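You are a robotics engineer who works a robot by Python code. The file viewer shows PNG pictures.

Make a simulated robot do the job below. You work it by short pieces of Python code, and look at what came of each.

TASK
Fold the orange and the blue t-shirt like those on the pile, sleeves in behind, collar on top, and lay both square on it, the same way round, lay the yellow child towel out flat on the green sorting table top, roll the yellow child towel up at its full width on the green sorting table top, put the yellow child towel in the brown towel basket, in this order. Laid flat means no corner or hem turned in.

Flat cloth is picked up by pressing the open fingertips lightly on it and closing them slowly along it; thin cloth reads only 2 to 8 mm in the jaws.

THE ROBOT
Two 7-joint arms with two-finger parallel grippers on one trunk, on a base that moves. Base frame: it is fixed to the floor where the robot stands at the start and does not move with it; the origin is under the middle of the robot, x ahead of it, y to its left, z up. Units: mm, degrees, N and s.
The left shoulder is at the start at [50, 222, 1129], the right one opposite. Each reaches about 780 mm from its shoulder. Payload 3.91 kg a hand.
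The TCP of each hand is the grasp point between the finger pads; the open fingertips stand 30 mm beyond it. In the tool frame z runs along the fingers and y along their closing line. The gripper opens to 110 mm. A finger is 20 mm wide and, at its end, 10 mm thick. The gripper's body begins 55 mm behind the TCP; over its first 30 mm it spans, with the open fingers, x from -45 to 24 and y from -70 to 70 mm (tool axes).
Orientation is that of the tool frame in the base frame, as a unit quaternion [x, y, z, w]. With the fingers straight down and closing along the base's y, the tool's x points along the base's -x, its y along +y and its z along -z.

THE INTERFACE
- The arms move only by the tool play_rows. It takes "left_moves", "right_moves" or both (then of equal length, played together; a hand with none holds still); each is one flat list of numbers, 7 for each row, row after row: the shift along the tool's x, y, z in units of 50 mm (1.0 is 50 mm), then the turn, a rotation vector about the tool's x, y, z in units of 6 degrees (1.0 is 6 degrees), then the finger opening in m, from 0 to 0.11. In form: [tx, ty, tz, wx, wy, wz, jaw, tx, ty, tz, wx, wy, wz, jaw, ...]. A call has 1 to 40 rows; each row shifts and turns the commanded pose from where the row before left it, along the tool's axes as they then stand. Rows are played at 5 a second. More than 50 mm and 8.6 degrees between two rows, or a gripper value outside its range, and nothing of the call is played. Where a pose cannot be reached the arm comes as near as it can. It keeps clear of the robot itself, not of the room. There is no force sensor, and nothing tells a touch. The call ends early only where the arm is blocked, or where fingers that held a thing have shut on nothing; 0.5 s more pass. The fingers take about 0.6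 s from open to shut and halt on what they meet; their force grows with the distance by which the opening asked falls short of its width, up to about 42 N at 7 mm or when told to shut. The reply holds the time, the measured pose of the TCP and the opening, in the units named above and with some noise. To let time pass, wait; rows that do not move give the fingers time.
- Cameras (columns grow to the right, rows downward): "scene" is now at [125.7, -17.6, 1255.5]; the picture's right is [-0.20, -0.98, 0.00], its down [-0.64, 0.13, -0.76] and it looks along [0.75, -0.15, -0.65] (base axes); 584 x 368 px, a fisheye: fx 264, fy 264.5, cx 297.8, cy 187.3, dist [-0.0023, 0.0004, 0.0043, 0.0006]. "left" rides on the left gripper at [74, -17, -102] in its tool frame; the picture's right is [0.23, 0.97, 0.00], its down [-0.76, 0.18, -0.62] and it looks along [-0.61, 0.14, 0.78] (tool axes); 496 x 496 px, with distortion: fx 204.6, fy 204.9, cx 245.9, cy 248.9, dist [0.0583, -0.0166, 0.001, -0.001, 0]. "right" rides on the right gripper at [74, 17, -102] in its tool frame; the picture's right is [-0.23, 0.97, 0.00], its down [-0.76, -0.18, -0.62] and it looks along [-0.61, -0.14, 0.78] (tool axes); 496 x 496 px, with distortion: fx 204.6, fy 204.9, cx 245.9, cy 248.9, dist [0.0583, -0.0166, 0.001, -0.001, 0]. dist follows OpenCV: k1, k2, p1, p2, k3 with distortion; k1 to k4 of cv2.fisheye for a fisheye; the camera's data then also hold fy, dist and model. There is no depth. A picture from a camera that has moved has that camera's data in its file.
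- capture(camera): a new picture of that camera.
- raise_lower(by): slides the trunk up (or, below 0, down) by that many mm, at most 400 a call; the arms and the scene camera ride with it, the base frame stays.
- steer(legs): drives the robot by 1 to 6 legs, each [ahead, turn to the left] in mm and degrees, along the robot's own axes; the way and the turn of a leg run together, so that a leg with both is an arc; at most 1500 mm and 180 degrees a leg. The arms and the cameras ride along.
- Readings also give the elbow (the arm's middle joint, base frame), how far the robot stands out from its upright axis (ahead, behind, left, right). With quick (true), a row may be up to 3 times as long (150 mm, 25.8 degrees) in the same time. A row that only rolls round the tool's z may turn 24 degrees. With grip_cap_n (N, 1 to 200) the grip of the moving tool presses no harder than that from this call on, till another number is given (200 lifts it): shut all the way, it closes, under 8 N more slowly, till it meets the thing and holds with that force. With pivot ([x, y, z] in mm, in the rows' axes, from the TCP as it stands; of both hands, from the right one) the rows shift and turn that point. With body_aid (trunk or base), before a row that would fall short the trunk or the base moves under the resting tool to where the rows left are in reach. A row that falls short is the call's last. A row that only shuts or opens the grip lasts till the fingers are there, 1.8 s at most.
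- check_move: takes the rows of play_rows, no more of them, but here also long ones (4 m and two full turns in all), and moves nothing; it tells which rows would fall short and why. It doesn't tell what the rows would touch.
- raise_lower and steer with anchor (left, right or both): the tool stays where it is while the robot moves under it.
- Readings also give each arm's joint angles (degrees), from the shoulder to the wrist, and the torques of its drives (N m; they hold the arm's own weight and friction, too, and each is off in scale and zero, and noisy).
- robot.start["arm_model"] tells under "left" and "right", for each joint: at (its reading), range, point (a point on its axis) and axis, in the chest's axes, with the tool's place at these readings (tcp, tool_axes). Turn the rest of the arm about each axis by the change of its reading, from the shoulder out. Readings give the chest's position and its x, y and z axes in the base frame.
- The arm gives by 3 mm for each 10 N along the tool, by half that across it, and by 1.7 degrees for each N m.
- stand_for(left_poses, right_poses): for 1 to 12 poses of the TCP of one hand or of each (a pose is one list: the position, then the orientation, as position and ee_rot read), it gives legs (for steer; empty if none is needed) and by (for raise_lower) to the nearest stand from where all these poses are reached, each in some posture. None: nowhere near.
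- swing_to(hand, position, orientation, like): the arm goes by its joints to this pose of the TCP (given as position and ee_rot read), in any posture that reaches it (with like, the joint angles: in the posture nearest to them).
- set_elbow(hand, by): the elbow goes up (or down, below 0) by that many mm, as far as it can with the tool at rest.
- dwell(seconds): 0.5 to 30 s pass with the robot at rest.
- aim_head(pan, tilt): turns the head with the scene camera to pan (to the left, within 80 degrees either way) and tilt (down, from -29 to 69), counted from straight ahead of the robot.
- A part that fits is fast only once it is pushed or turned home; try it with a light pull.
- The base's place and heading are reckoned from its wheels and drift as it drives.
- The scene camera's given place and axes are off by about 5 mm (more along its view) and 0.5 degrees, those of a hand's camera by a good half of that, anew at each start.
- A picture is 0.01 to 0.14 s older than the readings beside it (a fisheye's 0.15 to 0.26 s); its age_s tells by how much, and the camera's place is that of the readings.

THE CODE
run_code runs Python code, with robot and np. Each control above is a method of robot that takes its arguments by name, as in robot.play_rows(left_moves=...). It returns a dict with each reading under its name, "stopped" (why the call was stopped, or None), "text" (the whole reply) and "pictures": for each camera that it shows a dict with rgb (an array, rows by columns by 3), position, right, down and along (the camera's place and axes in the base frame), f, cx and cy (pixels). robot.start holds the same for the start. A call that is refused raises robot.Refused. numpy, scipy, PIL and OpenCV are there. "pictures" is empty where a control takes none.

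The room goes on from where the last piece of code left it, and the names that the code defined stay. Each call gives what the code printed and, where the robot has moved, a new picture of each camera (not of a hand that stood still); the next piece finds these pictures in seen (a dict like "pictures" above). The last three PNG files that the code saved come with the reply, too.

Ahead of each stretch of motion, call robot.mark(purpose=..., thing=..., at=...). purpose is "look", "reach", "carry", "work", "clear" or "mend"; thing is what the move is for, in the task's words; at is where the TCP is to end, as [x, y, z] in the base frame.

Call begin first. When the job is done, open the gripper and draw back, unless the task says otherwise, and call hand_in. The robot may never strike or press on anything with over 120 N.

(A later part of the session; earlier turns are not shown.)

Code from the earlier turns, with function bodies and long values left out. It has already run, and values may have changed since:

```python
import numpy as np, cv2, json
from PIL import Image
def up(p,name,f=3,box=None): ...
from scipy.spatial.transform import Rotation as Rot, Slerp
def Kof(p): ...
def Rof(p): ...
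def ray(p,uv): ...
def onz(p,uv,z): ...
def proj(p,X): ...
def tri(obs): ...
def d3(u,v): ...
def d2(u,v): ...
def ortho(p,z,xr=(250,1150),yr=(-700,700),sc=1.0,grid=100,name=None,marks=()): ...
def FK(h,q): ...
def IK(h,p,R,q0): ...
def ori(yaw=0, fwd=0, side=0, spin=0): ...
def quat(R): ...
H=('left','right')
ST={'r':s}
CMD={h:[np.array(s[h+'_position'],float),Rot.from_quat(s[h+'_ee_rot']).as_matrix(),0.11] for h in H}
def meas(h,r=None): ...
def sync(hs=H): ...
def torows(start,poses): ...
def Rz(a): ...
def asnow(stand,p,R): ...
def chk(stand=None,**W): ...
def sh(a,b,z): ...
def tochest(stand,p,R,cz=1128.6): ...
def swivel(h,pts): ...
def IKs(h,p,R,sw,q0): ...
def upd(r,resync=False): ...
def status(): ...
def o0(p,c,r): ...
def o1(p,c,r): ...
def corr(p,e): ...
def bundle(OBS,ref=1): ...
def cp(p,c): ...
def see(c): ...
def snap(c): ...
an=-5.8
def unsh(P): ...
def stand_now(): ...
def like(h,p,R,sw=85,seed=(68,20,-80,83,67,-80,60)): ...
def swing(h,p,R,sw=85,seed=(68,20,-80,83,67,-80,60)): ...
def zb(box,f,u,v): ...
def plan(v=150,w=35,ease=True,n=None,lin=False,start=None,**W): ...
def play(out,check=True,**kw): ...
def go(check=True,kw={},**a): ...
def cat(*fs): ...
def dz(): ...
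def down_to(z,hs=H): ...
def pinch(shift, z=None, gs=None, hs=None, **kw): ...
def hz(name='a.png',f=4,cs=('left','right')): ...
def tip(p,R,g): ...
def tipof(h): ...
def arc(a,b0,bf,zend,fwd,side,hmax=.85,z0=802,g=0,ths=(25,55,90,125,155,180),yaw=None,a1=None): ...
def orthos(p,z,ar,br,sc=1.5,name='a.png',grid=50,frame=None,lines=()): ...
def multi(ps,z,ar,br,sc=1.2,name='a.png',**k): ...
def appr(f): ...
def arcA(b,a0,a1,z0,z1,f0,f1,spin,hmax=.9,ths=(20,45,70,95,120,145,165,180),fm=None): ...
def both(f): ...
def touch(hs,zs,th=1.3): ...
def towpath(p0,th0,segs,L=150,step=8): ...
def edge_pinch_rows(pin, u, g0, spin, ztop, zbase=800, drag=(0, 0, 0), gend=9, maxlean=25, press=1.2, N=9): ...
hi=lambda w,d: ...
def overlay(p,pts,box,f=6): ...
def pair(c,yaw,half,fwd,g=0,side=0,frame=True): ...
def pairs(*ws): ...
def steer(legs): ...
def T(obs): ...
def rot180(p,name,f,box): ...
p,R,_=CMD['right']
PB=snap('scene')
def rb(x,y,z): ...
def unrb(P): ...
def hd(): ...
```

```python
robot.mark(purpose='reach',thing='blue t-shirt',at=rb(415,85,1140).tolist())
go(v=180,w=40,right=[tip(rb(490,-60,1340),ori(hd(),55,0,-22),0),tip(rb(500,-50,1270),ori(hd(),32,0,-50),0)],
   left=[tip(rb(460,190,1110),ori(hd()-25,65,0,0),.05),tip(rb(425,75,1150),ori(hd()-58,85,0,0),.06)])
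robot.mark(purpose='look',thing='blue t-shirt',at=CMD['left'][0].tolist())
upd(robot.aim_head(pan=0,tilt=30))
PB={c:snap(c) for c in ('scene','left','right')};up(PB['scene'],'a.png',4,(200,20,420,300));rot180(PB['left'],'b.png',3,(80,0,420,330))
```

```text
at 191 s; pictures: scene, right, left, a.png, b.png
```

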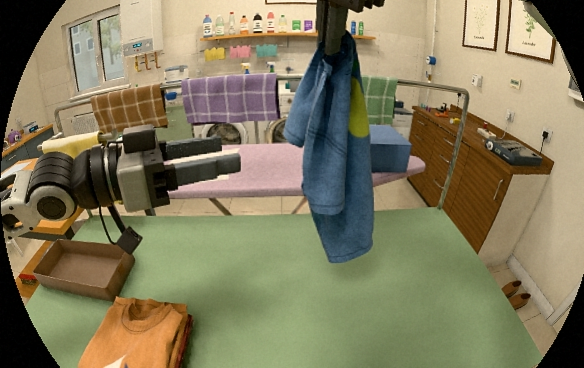

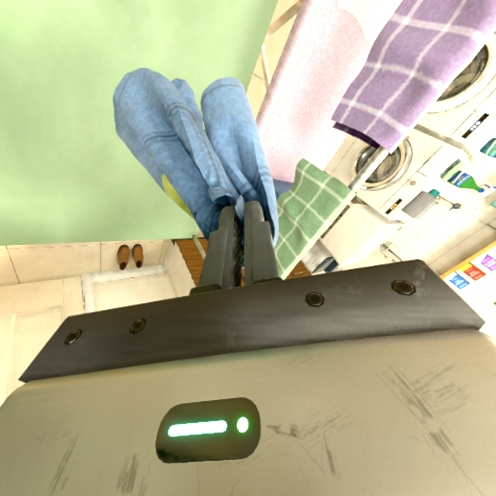

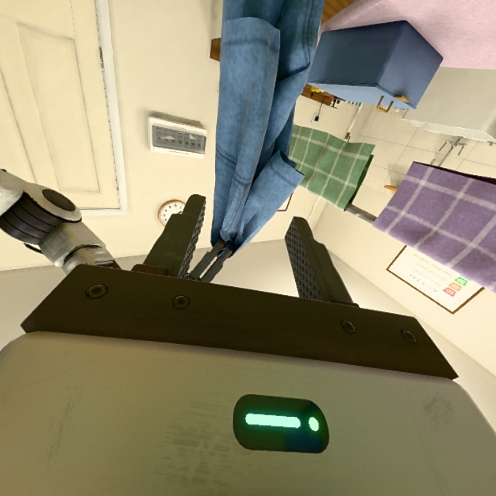

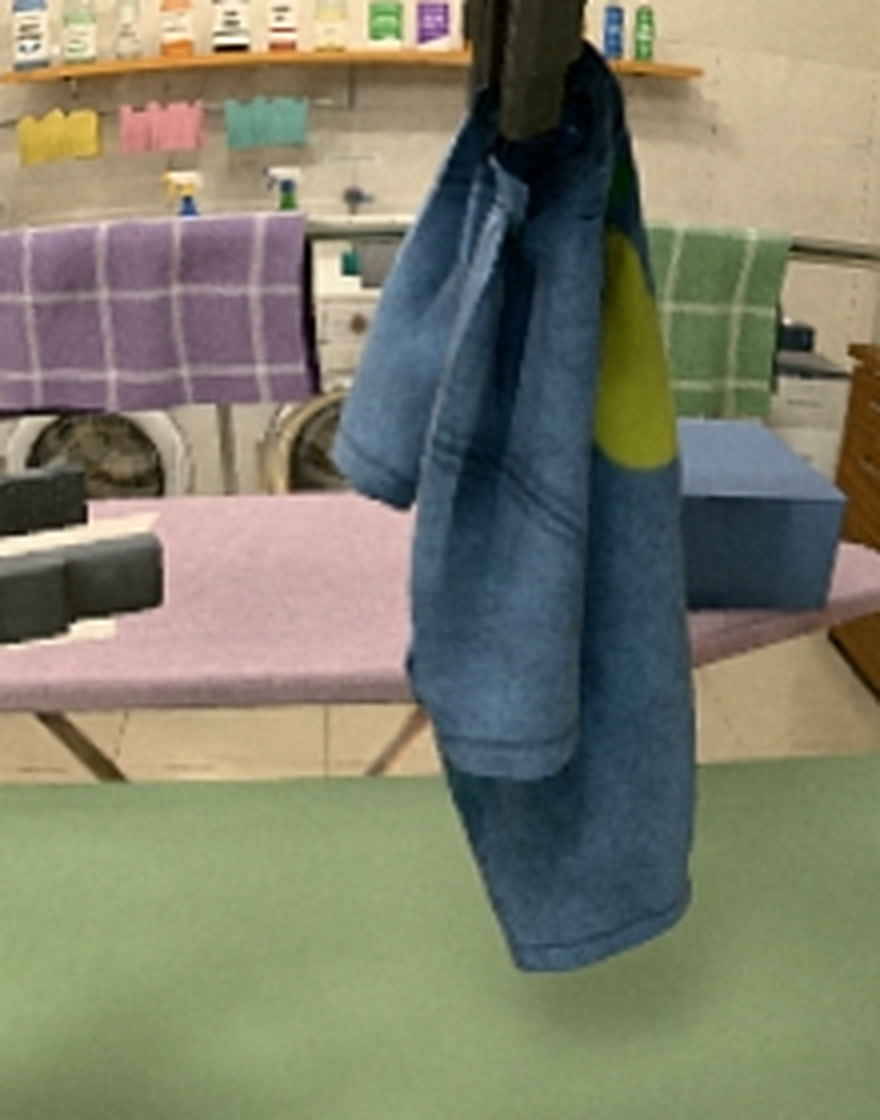

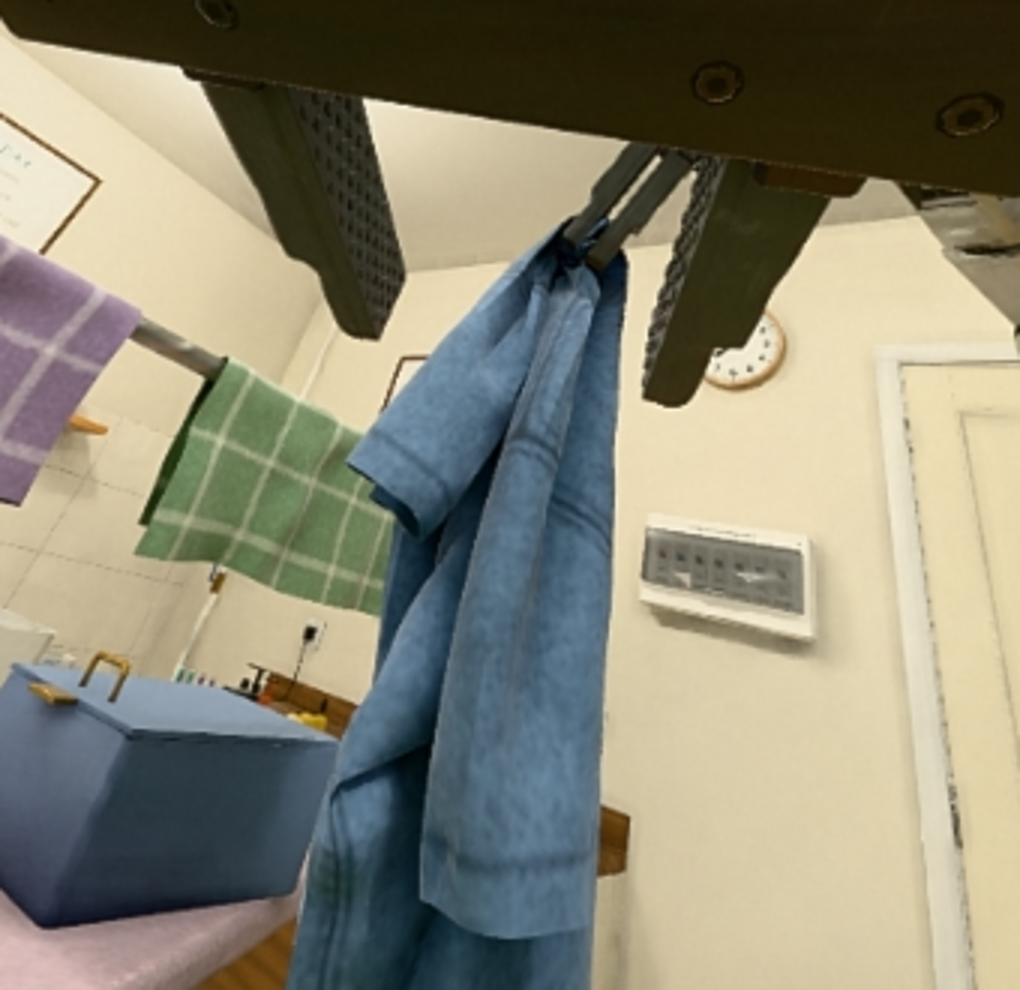

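```python
def zr(box,f,u,v): return np.array([box[2]-(u+.5)/f-.5,box[3]-(v+.5)/f-.5])
def TR(obs):
    X,e=tri(obs);return unrb(X).round(1),e
bs=(200,20);bl=(80,0,420,330)
print('seam ridge',TR([(PB['scene'],zb(bs,4,436,447)),(PB['left'],zr(bl,3,537,440))]))
print('seam front',TR([(PB['scene'],zb(bs,4,565,520)),(PB['left'],zr(bl,3,606,530))]))
print('collar base',TR([(PB['scene'],zb(bs,4,497,205)),(PB['left'],zr(bl,3,572,298))]))
print('cuff',TR([(PB['scene'],zb(bs,4,447,768)),(PB['left'],zr(bl,3,425,902))]))
print('cuff1',TR([(PB['scene'],zb(bs,4,334,460)),(PB['left'],zr(bl,3,347,462))]))
print(unrb(tipof('left')),unrb(tipof('right')))
up(PB['right'],'a.png',6,(100,50,300,250))
```

```text
seam ridge (array([ 481.3,  -21.4, 1157.1]), [3.4, 3.4])
seam front (array([ 469. ,  -66.7, 1136.2]), [4.4, 4.4])
collar base (array([ 495.7,  -42.2, 1239.3]), [1.3, 1.3])
cuff (array([ 488.2,  -30.1, 1020.9]), [7.7, 7.7])
cuff1 (array([ 540.6,   17.3, 1131.6]), [3.5, 3.5])
[ 425.   75. 1150.] [ 500.  -50. 1270.]
at 191 s; pictures: a.png
```

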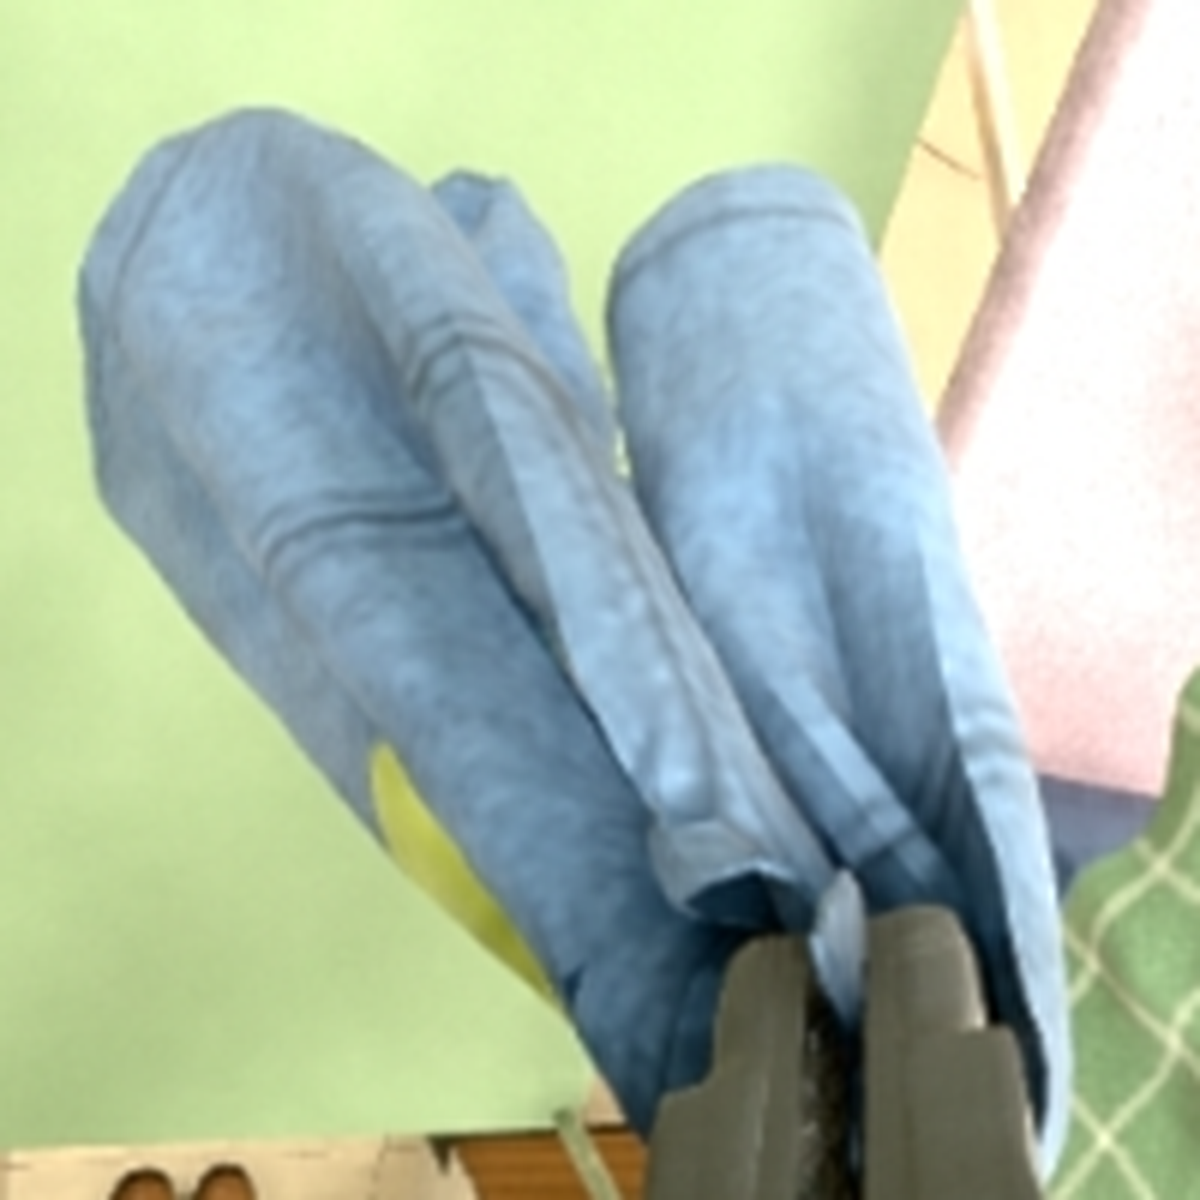

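```python
print('seam ridge',TR([(PB['right'],zb((100,50),6,466,335)),(PB['left'],zr(bl,3,537,440))]),TR([(PB['right'],zb((100,50),6,466,335)),(PB['scene'],zb(bs,4,436,447))]))
G=np.array([480,-20,1136.]);ya=-56;dv=Rz(ya)@np.array([1.,0,0])
robot.mark(purpose='reach',thing='blue t-shirt',at=rb(*(G-dv*10)).tolist())
go(v=110,left=[tip(rb(*(G-dv*18)),ori(hd()+ya,90,0,0),.038)])
PC={c:snap(c) for c in ('scene','left','right')}
Image.fromarray(np.hstack([cv2.resize(PC['scene']['rgb'][80:220,230:370],None,fx=4,fy=4,interpolation=cv2.INTER_CUBIC),cv2.resize(PC['left']['rgb'][130:270,175:315][::-1,::-1],None,fx=4,fy=4,interpolation=cv2.INTER_CUBIC),cv2.resize(PC['right']['rgb'][50:190,110:250],None,fx=4,fy=4,interpolation=cv2.INTER_CUBIC)])).save('a.png')
```

```text
seam ridge (array([ 481.4,  -20.4, 1159.7]), [1.3, 1.3]) (array([ 482.7,  -22.8, 1153.4]), [0.4, 0.4])
at 193 s; pictures: scene, left, a.png
```

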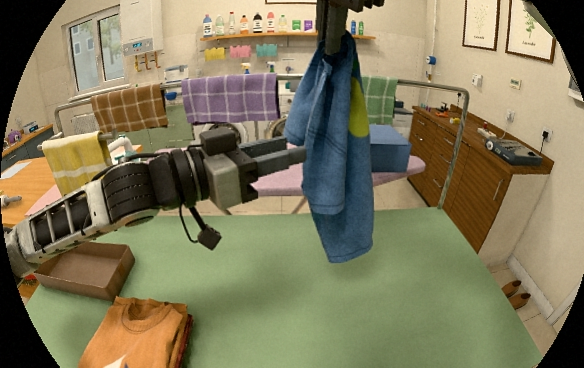

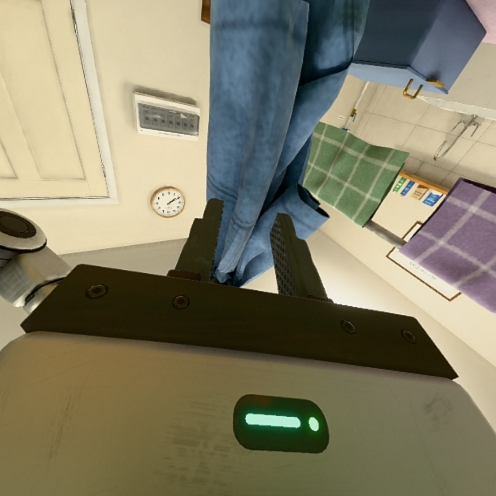

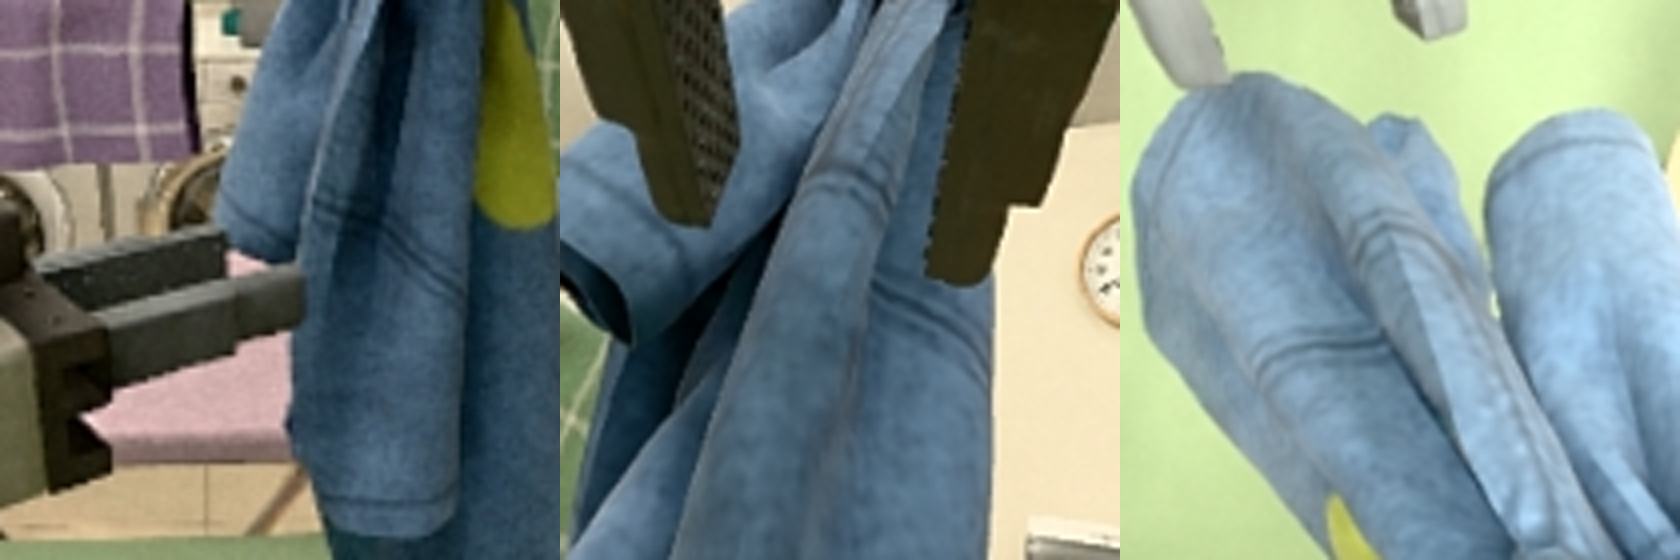

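```python
rt=Rz(ya)@np.array([0,-1.,0])
w=tip(rb(*(G+dv*20+rt*2.5)),ori(hd()+ya,90,0,0),.038)
play(cat(dict(v=60,left=[w]),dict(rows={'left':[(w[0],w[1],g) for g in (.026,.014,0,0)]})));dz()
PC={c:snap(c) for c in ('scene','left','right')}
Image.fromarray(np.hstack([cv2.resize(PC['scene']['rgb'][80:220,230:370],None,fx=4,fy=4,interpolation=cv2.INTER_CUBIC),cv2.resize(PC['left']['rgb'][130:270,175:315][::-1,::-1],None,fx=4,fy=4,interpolation=cv2.INTER_CUBIC),cv2.resize(PC['right']['rgb'][50:190,110:250],None,fx=4,fy=4,interpolation=cv2.INTER_CUBIC)])).save('a.png')
```

```text
left cmd [ 656.9 -140.  1136. ] err [ 0.3 -0.9  0.7] gap 2.4 tq [11.19, 0.62, 7.85, 1.05, -0.24, 0.66, 0.01]
right cmd [ 662.4 -178.3 1295.4] err [ 0.4 -0.4 -0.5] gap 4.6 tq [11.01, 1.26, 4.6, -2.91, -0.52, 0.29, 0.05]
at 196 s; pictures: scene, left, a.png
```

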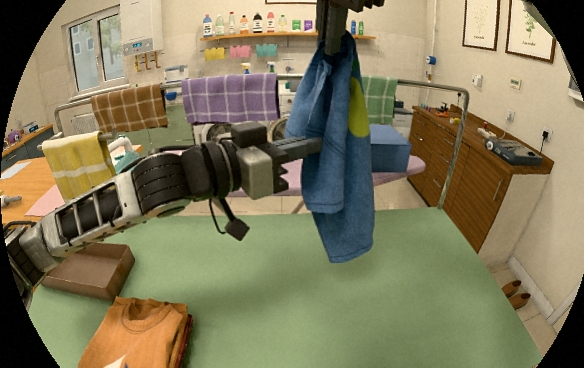

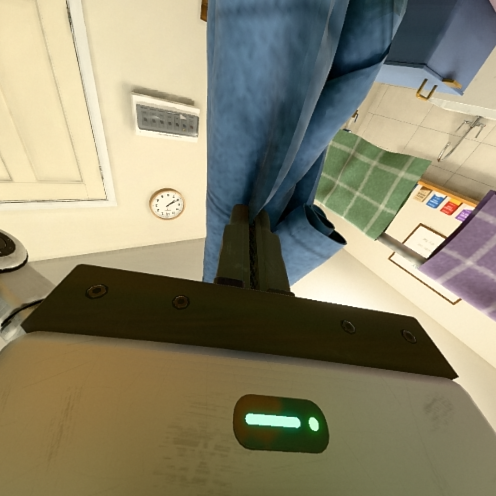

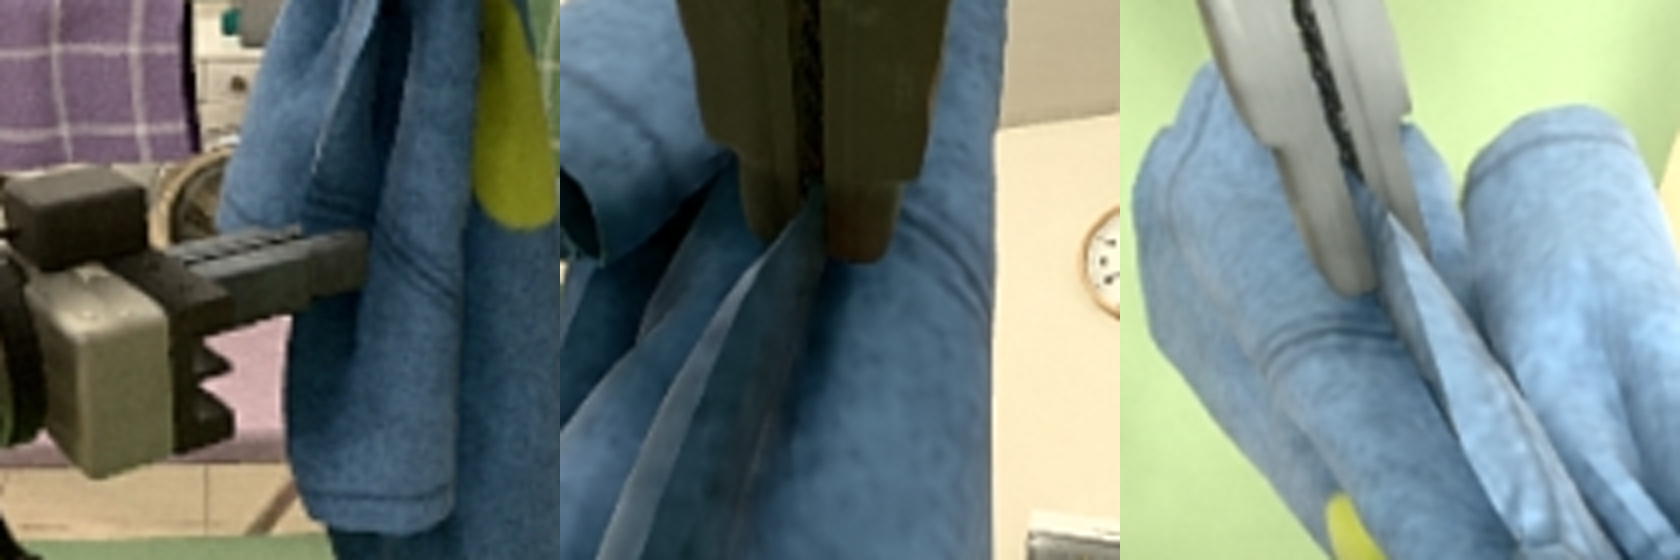

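```python
robot.mark(purpose='work',thing='blue t-shirt',at=rb(465,40,1395).tolist())
def slerp(A,B,t): return Slerp([0,1],Rot.from_matrix([A,B]))(t).as_matrix()
RA=CMD['left'][1];RB=ori(hd(),50,-15,-90)
pl=cat(dict(v=150,w=40,left=[tip(rb(482,-5,1200),slerp(RA,RB,.15),0),tip(rb(475,30,1285),slerp(RA,RB,.45),0)],right=[tip(rb(510,-70,1305),ori(hd(),36,8,-35),0),tip(rb(505,-85,1305),ori(hd(),40,18,-20),0)]),
  dict(n=2,ease=False,left=[tip(rb(475,32,1290),slerp(RA,RB,.48),0)],right=[tip(rb(505,-85,1305),ori(hd(),40,18,-20),.05)]),
  dict(v=170,w=40,left=[tip(rb(478,35,1335),slerp(RA,RB,.7),0),tip(rb(485,35,1375),slerp(RA,RB,.9),0),tip(rb(490,35,1385),RB,0)],
     right=[tip(rb(480,-150,1325),ori(hd()+15,50,15,-10),.06),tip(rb(440,-170,1230),ori(hd()+38,70,5,0),.06),tip(rb(405,-105,1125),ori(hd()+55,85,0,0),.06)]))
play(pl);robot.dwell(seconds=0.6)
PB={c:snap(c) for c in ('scene','left','right')};up(PB['scene'],'a.png',4,(180,0,400,300));rot180(PB['right'],'b.png',3,(80,0,420,330));dz()
```

```text
left cmd [ 660.4  -86.7 1403.6] err [-0.2 -0.7  0.7] gap 2.4 tq [10.23, 2.12, 4.84, -3.39, -0.49, 0.66, -0.01]
right cmd [ 554.4 -240.8 1127.6] err [-0.1 -0.8 -0. ] gap 60.2 tq [5.77, 0.21, 5.47, -0.86, 0.05, 0.81, -0.04]
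at 201 s; pictures: scene, right, left, a.png, b.png
```

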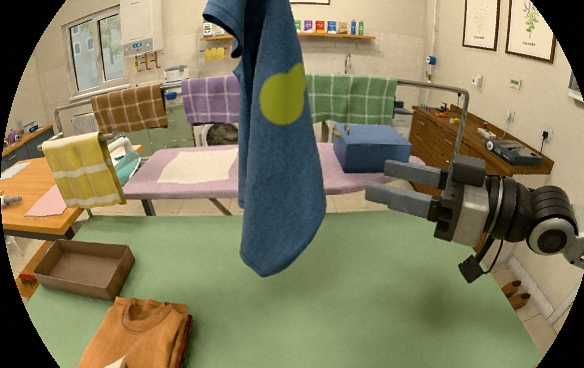

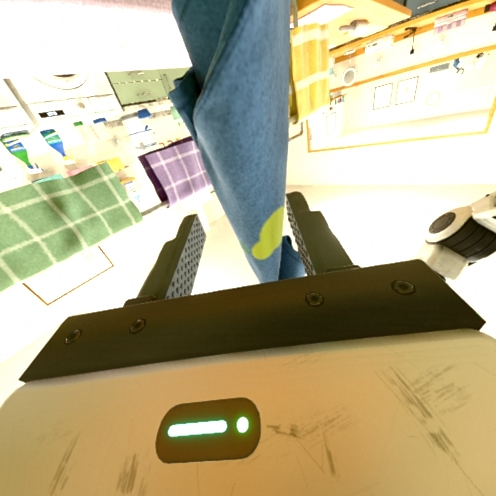

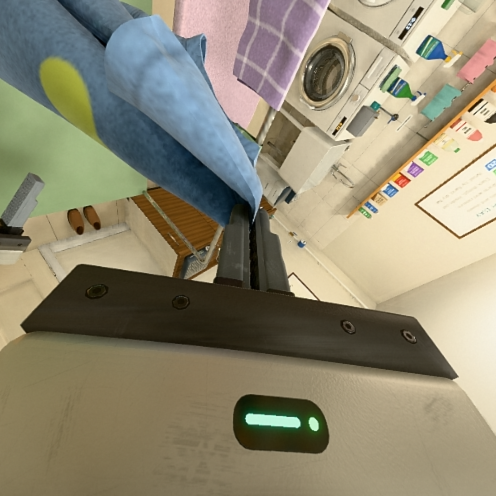

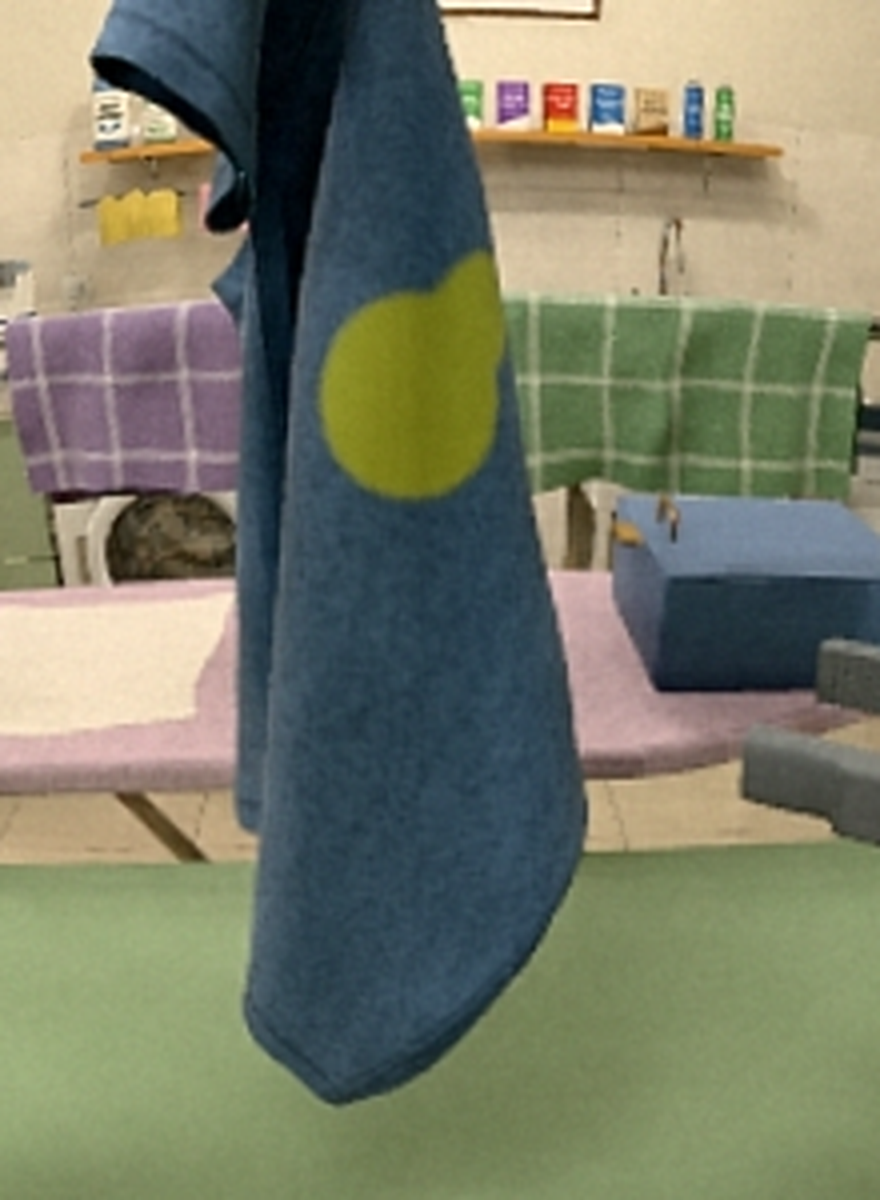

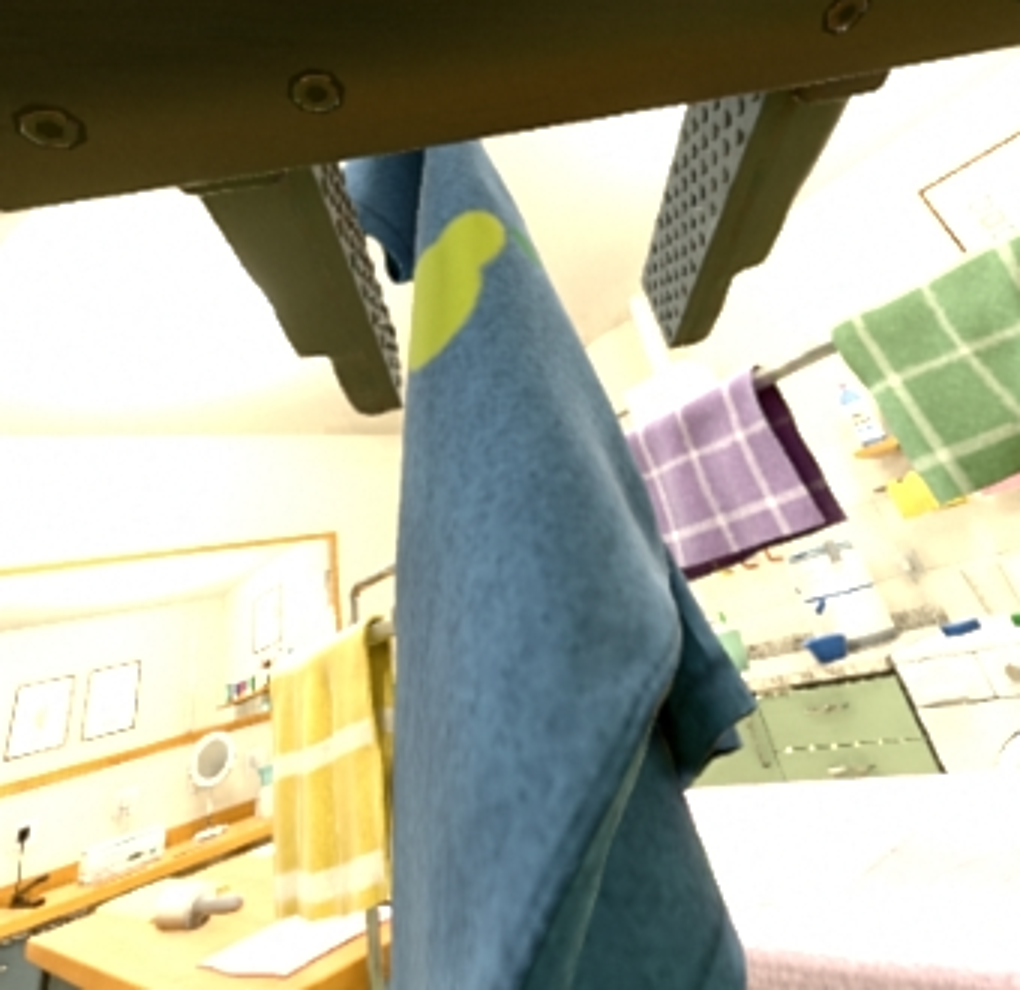

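```python
robot.mark(purpose='work',thing='blue t-shirt',at=rb(440,40,1365).tolist())
go(v=150,w=40,left=[tip(rb(465,25,1365),Rz(-55)@RB,0),tip(rb(440,15,1350),Rz(-115)@RB,0)],right=[tip(rb(390,-135,1110),ori(hd()+62,85,0,0),.06),tip(rb(385,-150,1090),ori(hd()+68,85,0,0),.06)])
robot.dwell(seconds=0.6)
PB={c:snap(c) for c in ('scene','left','right')};up(PB['scene'],'a.png',4,(180,0,400,340));rot180(PB['right'],'b.png',3,(80,0,420,330));status()
```

```text
Traceback (most recent call last):
  File "code71", line 3, in <module>
    go(v=150,w=40,left=[tip(rb(465,25,1365),Rz(-55)@RB,0),tip(rb(440,15,1350),Rz(-115)@RB,0)],right=[tip(rb(390,-135,1110),ori(hd()+62,85,0,0),.06),tip(rb(385,-150,1090),ori(hd()+68,85,0,0),.06)])
    ~~^^^^^^^^^^^^^^^^^^^^^^^^^^^^^^^^^^^^^^^^^^^^^^^^^^^^^^^^^^^^^^^^^^^^^^^^^^^^^^^^^^^^^^^^^^^^^^^^^^^^^^^^^^^^^^^^^^^^^^^^^^^^^^^^^^^^^^^^^^^^^^^^^^^^^^^^^^^^^^^^^^^^^^^^^^^^^^^^^^^^^^^^^^^^^^
  File "code14", line 40, in go
    def go(check=True,kw={},**a): return play(plan(**a),check,**kw)
                                         ~~~~^^^^^^^^^^^^^^^^^^^^^^
  File "code14", line 34, in play
    if 'every row is in reach' not in t: raise RuntimeError('NOT PLAYED: '+t)
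                                         ^^^^^^^^^^^^^^^^^^^^^^^^^^^^^^^^^^^^
RuntimeError: NOT PLAYED: left hand would fall short: row 14, 15, 16 (row 14: joint 6 at its end (1 is at the shoulder); short by 3.0 mm and 7.0 degrees; the last pose is in reach with the trunk moved by 100.0 mm; with body_aid the robot looks for a place from which the rows are in reach)
at 201 s; pictures: scene
```

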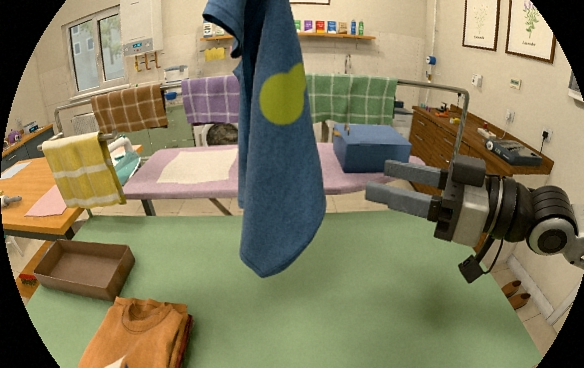

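```python
okk=None
for x,y,f,sd in [(420,-5,62,-15),(400,-20,65,-15),(400,-20,75,-15),(380,-30,70,-10)]:
    a=dict(left=[tip(rb((490+x)/2,(35+y)/2,1365),ori(hd()-55,(50+f)/2,sd,-90),0),tip(rb(x,y,1350),ori(hd()-115,f,sd,-90),0)],right=[tip(rb(385,-150,1110),ori(hd()+65,85,0,0),.06),tip(rb(x-30,y-160,1090),ori(hd()+78,85,0,0),.06)])
    pl=plan(v=150,w=40,**a);t=robot.check_move(**{h+'_moves':torows(CMD[h],pl[h]) for h in H})['text'];print(x,y,f,t[:200])
    if 'every row' in t: okk=pl;break
if okk:
    play(okk,check=False);robot.dwell(seconds=0.6)
    PB={c:snap(c) for c in ('scene','left','right')};up(PB['scene'],'a.png',4,(200,0,440,340));rot180(PB['right'],'b.png',3,(80,0,420,330));status()
```

```text
420 -5 62 every row is in reach
left [624.5, -104.3, 1363.5] cmd [ 624.5 -104.3 1363.6] gap 2.4 q [115.2, 4.0, -49.2, 27.4, 137.5, -114.9, -127.7] elb [541.0, 123.0, 1266.0] tq [14.68, 0.69, 3.45, 1.87, 0.43, 0.57, -0.07]
right [539.4, -304.9, 1092.8] cmd [ 539.2 -304.6 1092.6] gap 60.2 q [14.0, 51.6, 5.7, 118.4, 127.0, -65.2, -48.6] elb [229.0, -518.0, 955.0] tq [7.16, 6.66, 4.41, 1.68, 0.67, 0.65, -0.04]
t 208.9 base [194.6, -50.0, -9.5] chest [193.2, -49.1, 1127.6] head [-0.1, 30.1]
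at 210 s; pictures: scene, right, left, a.png, b.png
```

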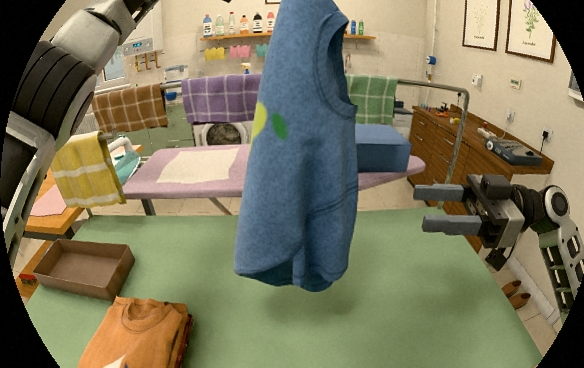

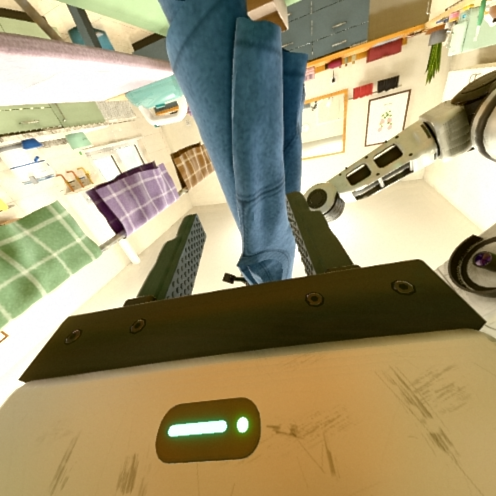

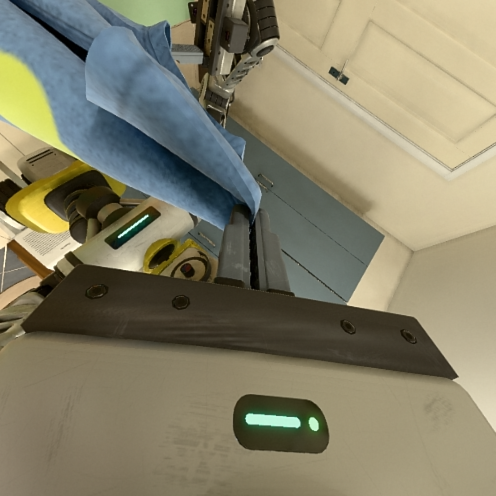

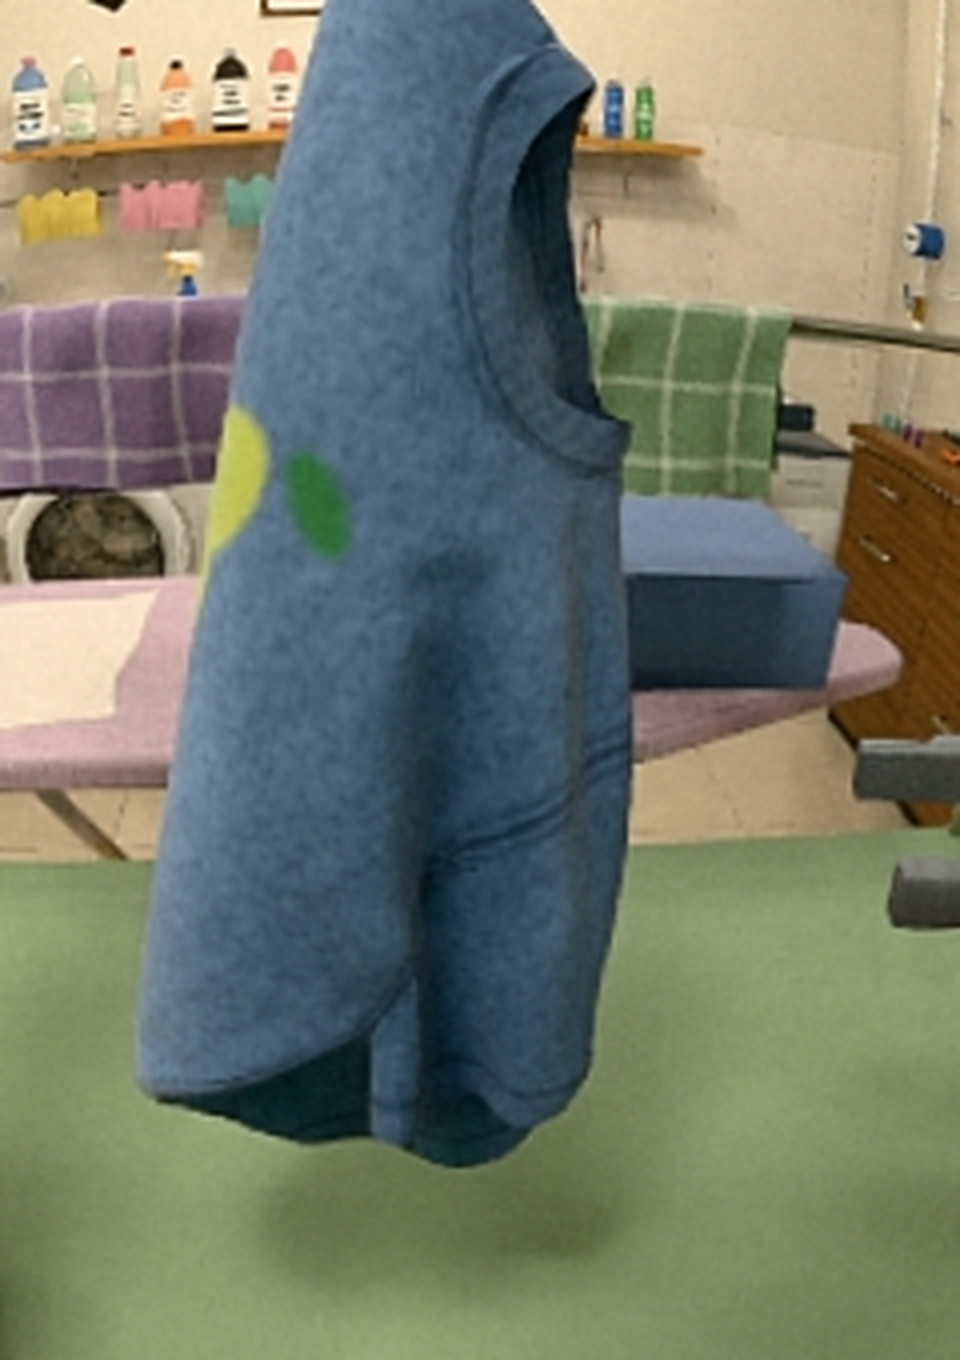

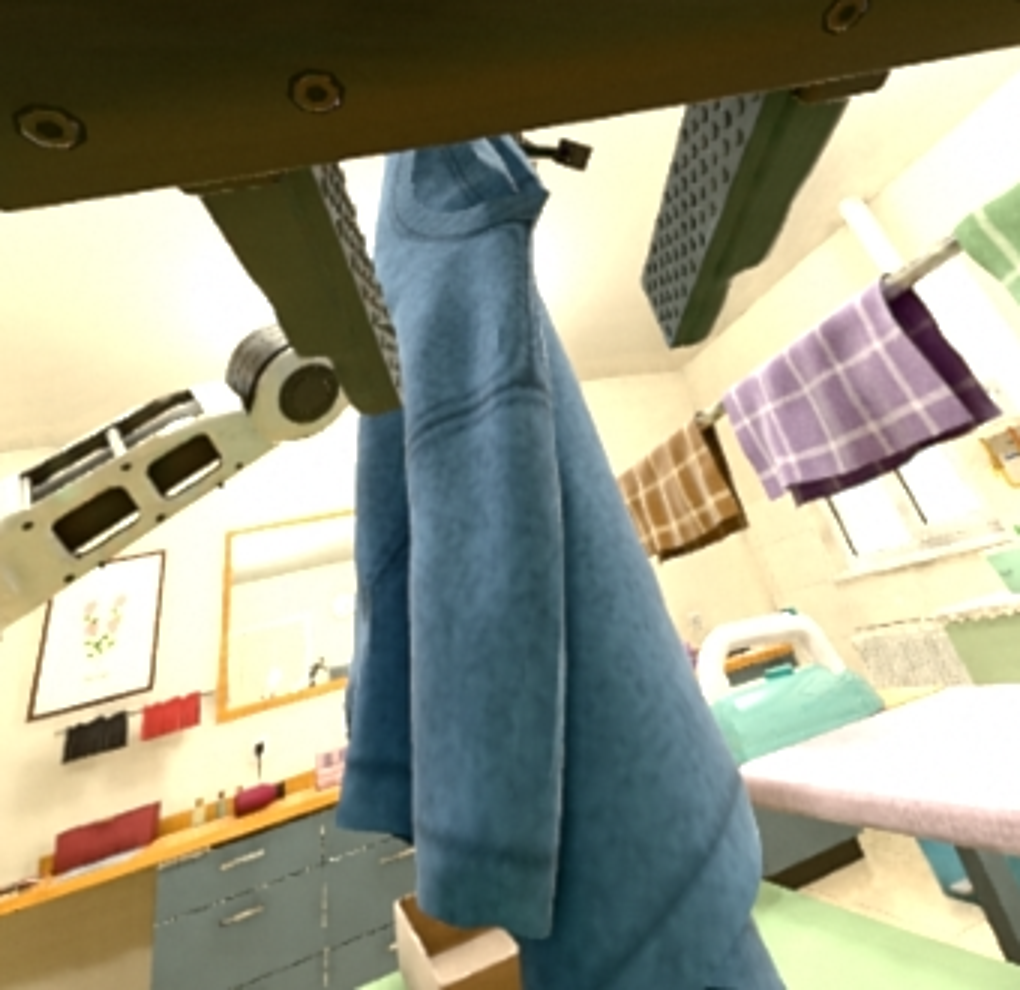

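```python
bs=(200,0)
print('seam junction',TR([(PB['scene'],zb(bs,4,631,738)),(PB['right'],zr(bl,3,533,388))]))
print('seam near side',TR([(PB['scene'],zb(bs,4,578,790)),(PB['right'],zr(bl,3,410,438))]))
print('collar base',TR([(PB['scene'],zb(bs,4,622,465)),(PB['right'],zr(bl,3,530,218))]))
print('collar tip',TR([(PB['scene'],zb(bs,4,631,422)),(PB['right'],zr(bl,3,549,192))]))
print(unrb(tipof('right')),unrb(tipof('left')))
```

```text
seam junction (array([ 415. ,  -83.9, 1106.2]), [0.3, 0.3])
seam near side (array([ 373.5,  -58.1, 1107.6]), [5.1, 5.1])
collar base (array([ 436.2,  -77. , 1189.9]), [0.0, 0.0])
collar tip (array([ 447.4,  -81.5, 1201.2]), [0.1, 0.1])
[ 389.7 -165.7 1090. ] [ 420.    -5.7 1350. ]
at 210 s; pictures: none, as the robot has not moved
```

```python
G=np.array([409,-85,1085.]);ya=110;dv=Rz(ya)@np.array([1.,0,0])
robot.mark(purpose='reach',thing='blue t-shirt',at=rb(*(G-dv*10)).tolist())
go(v=110,right=[tip(rb(*(G-dv*50)),ori(hd()+100,88,0,0),.05),tip(rb(*(G-dv*20)),ori(hd()+ya,90,0,0),.048)])
PC={c:snap(c) for c in ('scene','right')}
def duo(PC,h,box): Image.fromarray(np.hstack([cv2.resize(PC['scene']['rgb'][box[1]:box[1]+160,box[0]:box[0]+160],None,fx=4,fy=4,interpolation=cv2.INTER_CUBIC),cv2.resize(PC[h]['rgb'][110:270,165:325][::-1,::-1],None,fx=4,fy=4,interpolation=cv2.INTER_CUBIC)])).save('a.png')
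duo(PC,'right',(280,110));print(ST['r']['right_elbow'])
```

```text
[369.0, -458.0, 958.0]
at 211 s; pictures: scene, right, a.png
```

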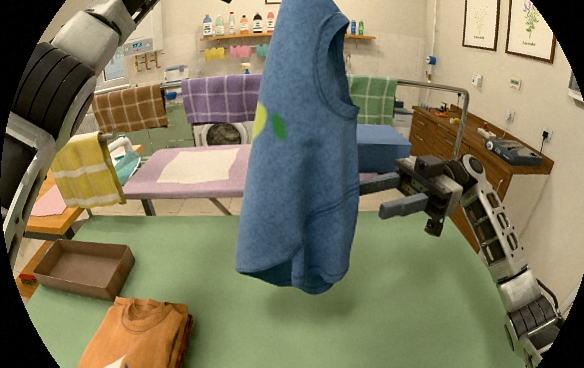

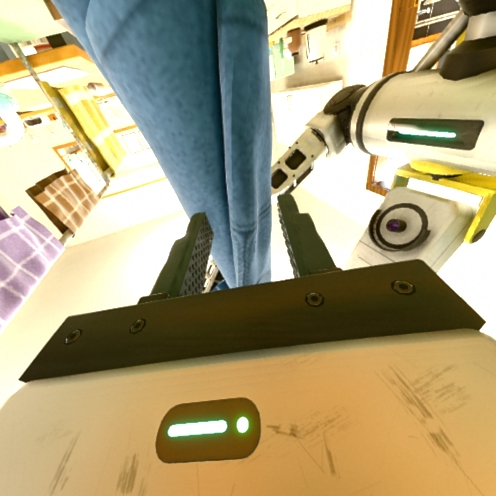

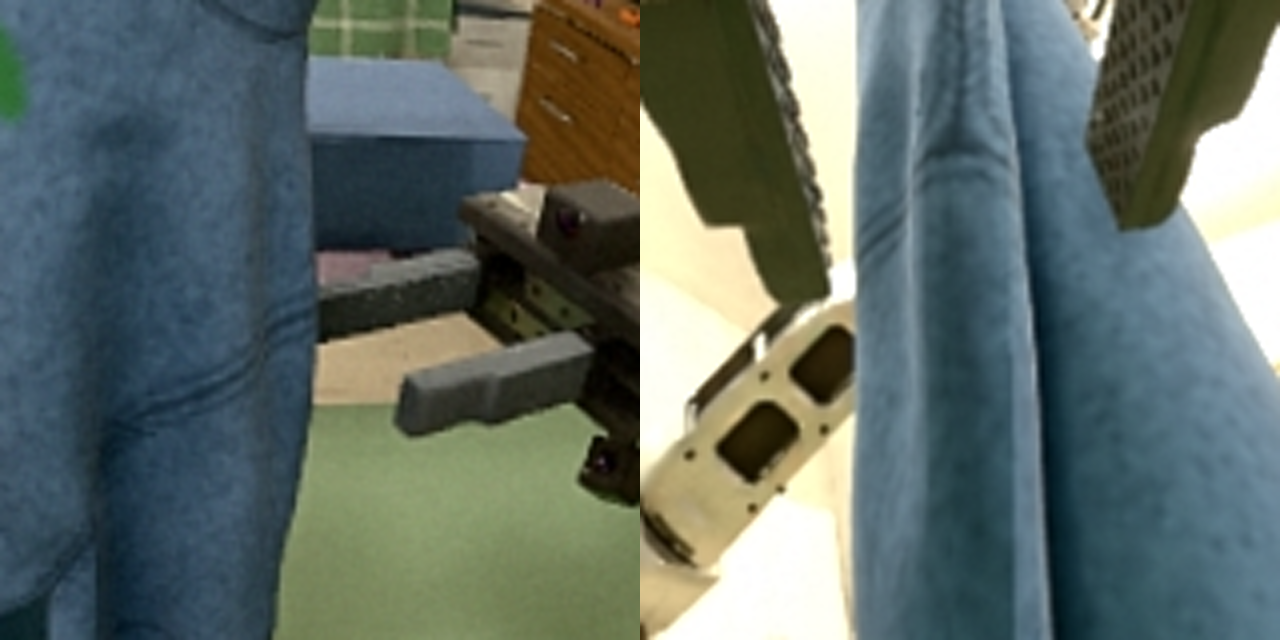

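```python
w=tip(rb(*(G+dv*20)),ori(hd()+ya,90,0,0),.048)
play(cat(dict(v=60,right=[w]),dict(rows={'right':[(w[0],w[1],g) for g in (.034,.02,.008,0,0)]})));dz()
print('dist',np.linalg.norm(tipof('left')-tipof('right')))
PC={c:snap(c) for c in ('scene','right')};duo(PC,'right',(280,110))
def spair(x,y,z,half,fwd,side=20,yaw=0,g=0):
    return pair(rb(x,y,z),hd()+yaw,half,fwd,g,side,frame=False)
FL,FR=spair(470,0,1275,125,20)
RA,RRa=CMD['left'][1],CMD['right'][1]
print(chk(left=[tip(rb(440,40,1330),slerp(RA,FL[1],.33),0),tip(rb(460,90,1300),slerp(RA,FL[1],.66),0),FL],right=[tip(rb(425,-95,1140),slerp(RRa,FR[1],.33),0),tip(rb(450,-120,1205),slerp(RRa,FR[1],.66),0),FR]))
```

```text
left cmd [ 624.5 -104.3 1363.6] err [-0.  -0.3 -0. ] gap 2.4 tq [14.23, 1.05, 3.4, 1.83, 0.46, 0.58, -0.05]
right cmd [ 584.1 -211.1 1085. ] err [ 0.5 -1.   0.5] gap 2.4 tq [10.96, 2.12, 4.5, 3.07, 0.83, 0.53, 0.03]
dist 272.58201928229875
every row is in reach
at 219 s; pictures: scene, right, a.png
```

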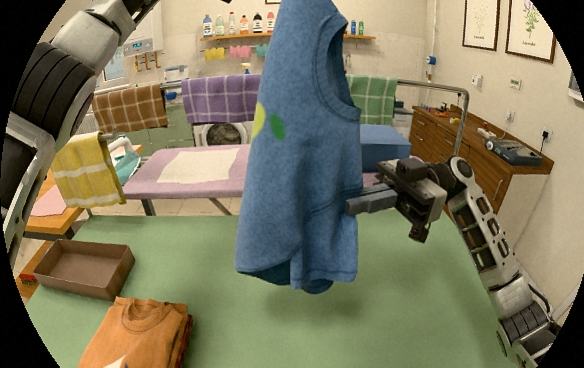

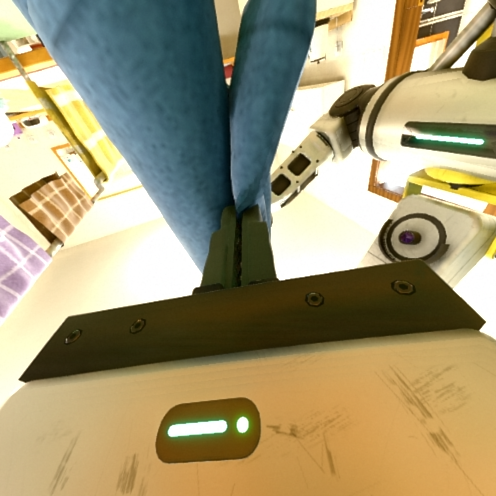

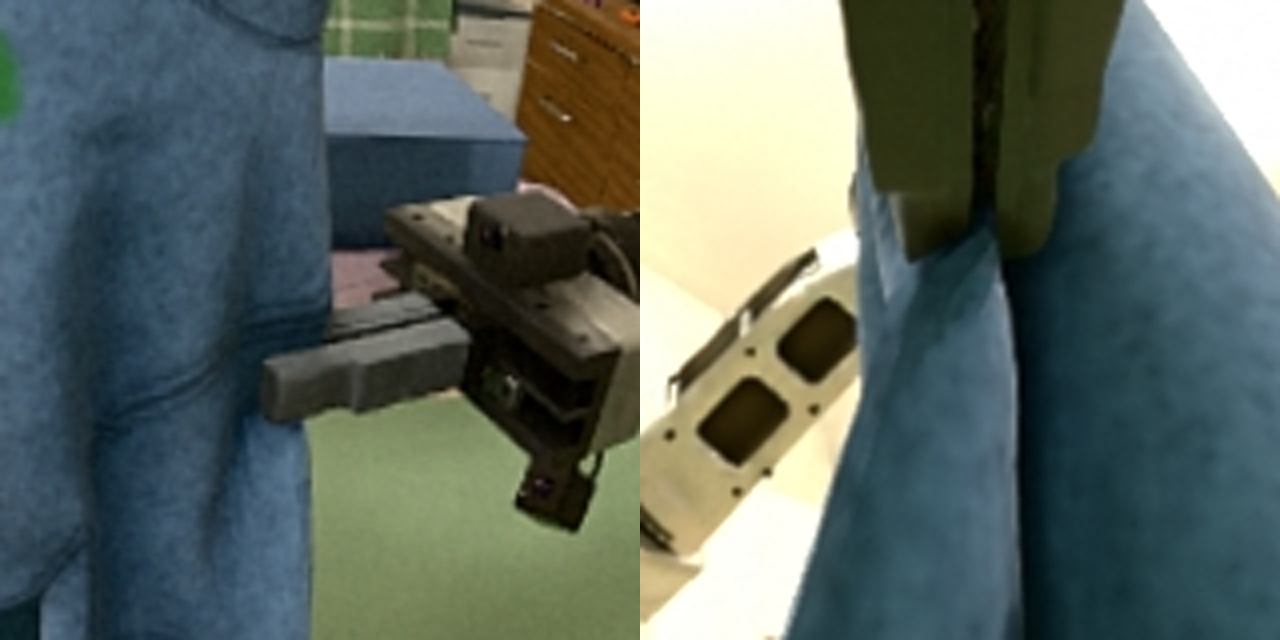

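```python
FL,FR=spair(470,0,1270,133,22)
robot.mark(purpose='work',thing='blue t-shirt',at=FR[0].tolist())
go(v=150,w=40,left=[tip(rb(440,45,1335),slerp(RA,FL[1],.33),0),tip(rb(460,100,1305),slerp(RA,FL[1],.66),0),FL],right=[tip(rb(425,-105,1135),slerp(RRa,FR[1],.33),0),tip(rb(450,-128,1200),slerp(RRa,FR[1],.66),0),FR])
robot.dwell(seconds=0.6)
PB={c:snap(c) for c in ('scene','left','right')};up(PB['scene'],'a.png',3.5,(130,0,470,330));status()
```

```text
left [669.0, 15.5, 1296.9] cmd [ 669.2   15.7 1296.1] gap 2.4 q [128.5, 36.4, -79.8, 79.9, 111.7, -97.2, -32.8] elb [498.0, 287.0, 1287.0] tq [10.59, -2.43, 6.04, -2.65, -0.1, 0.52, 0.01]
right [622.3, -265.9, 1296.7] cmd [ 622.1 -265.4 1296.1] gap 2.4 q [118.3, 33.4, -63.3, 79.6, 101.8, -105.5, -30.4] elb [400.0, -461.0, 1258.0] tq [10.33, -1.66, 4.76, -1.43, -0.19, 0.47, -0.01]
t 223.1 base [194.6, -50.0, -9.5] chest [193.3, -49.1, 1127.8] head [-0.1, 30.1]
at 224 s; pictures: scene, right, left, a.png
```

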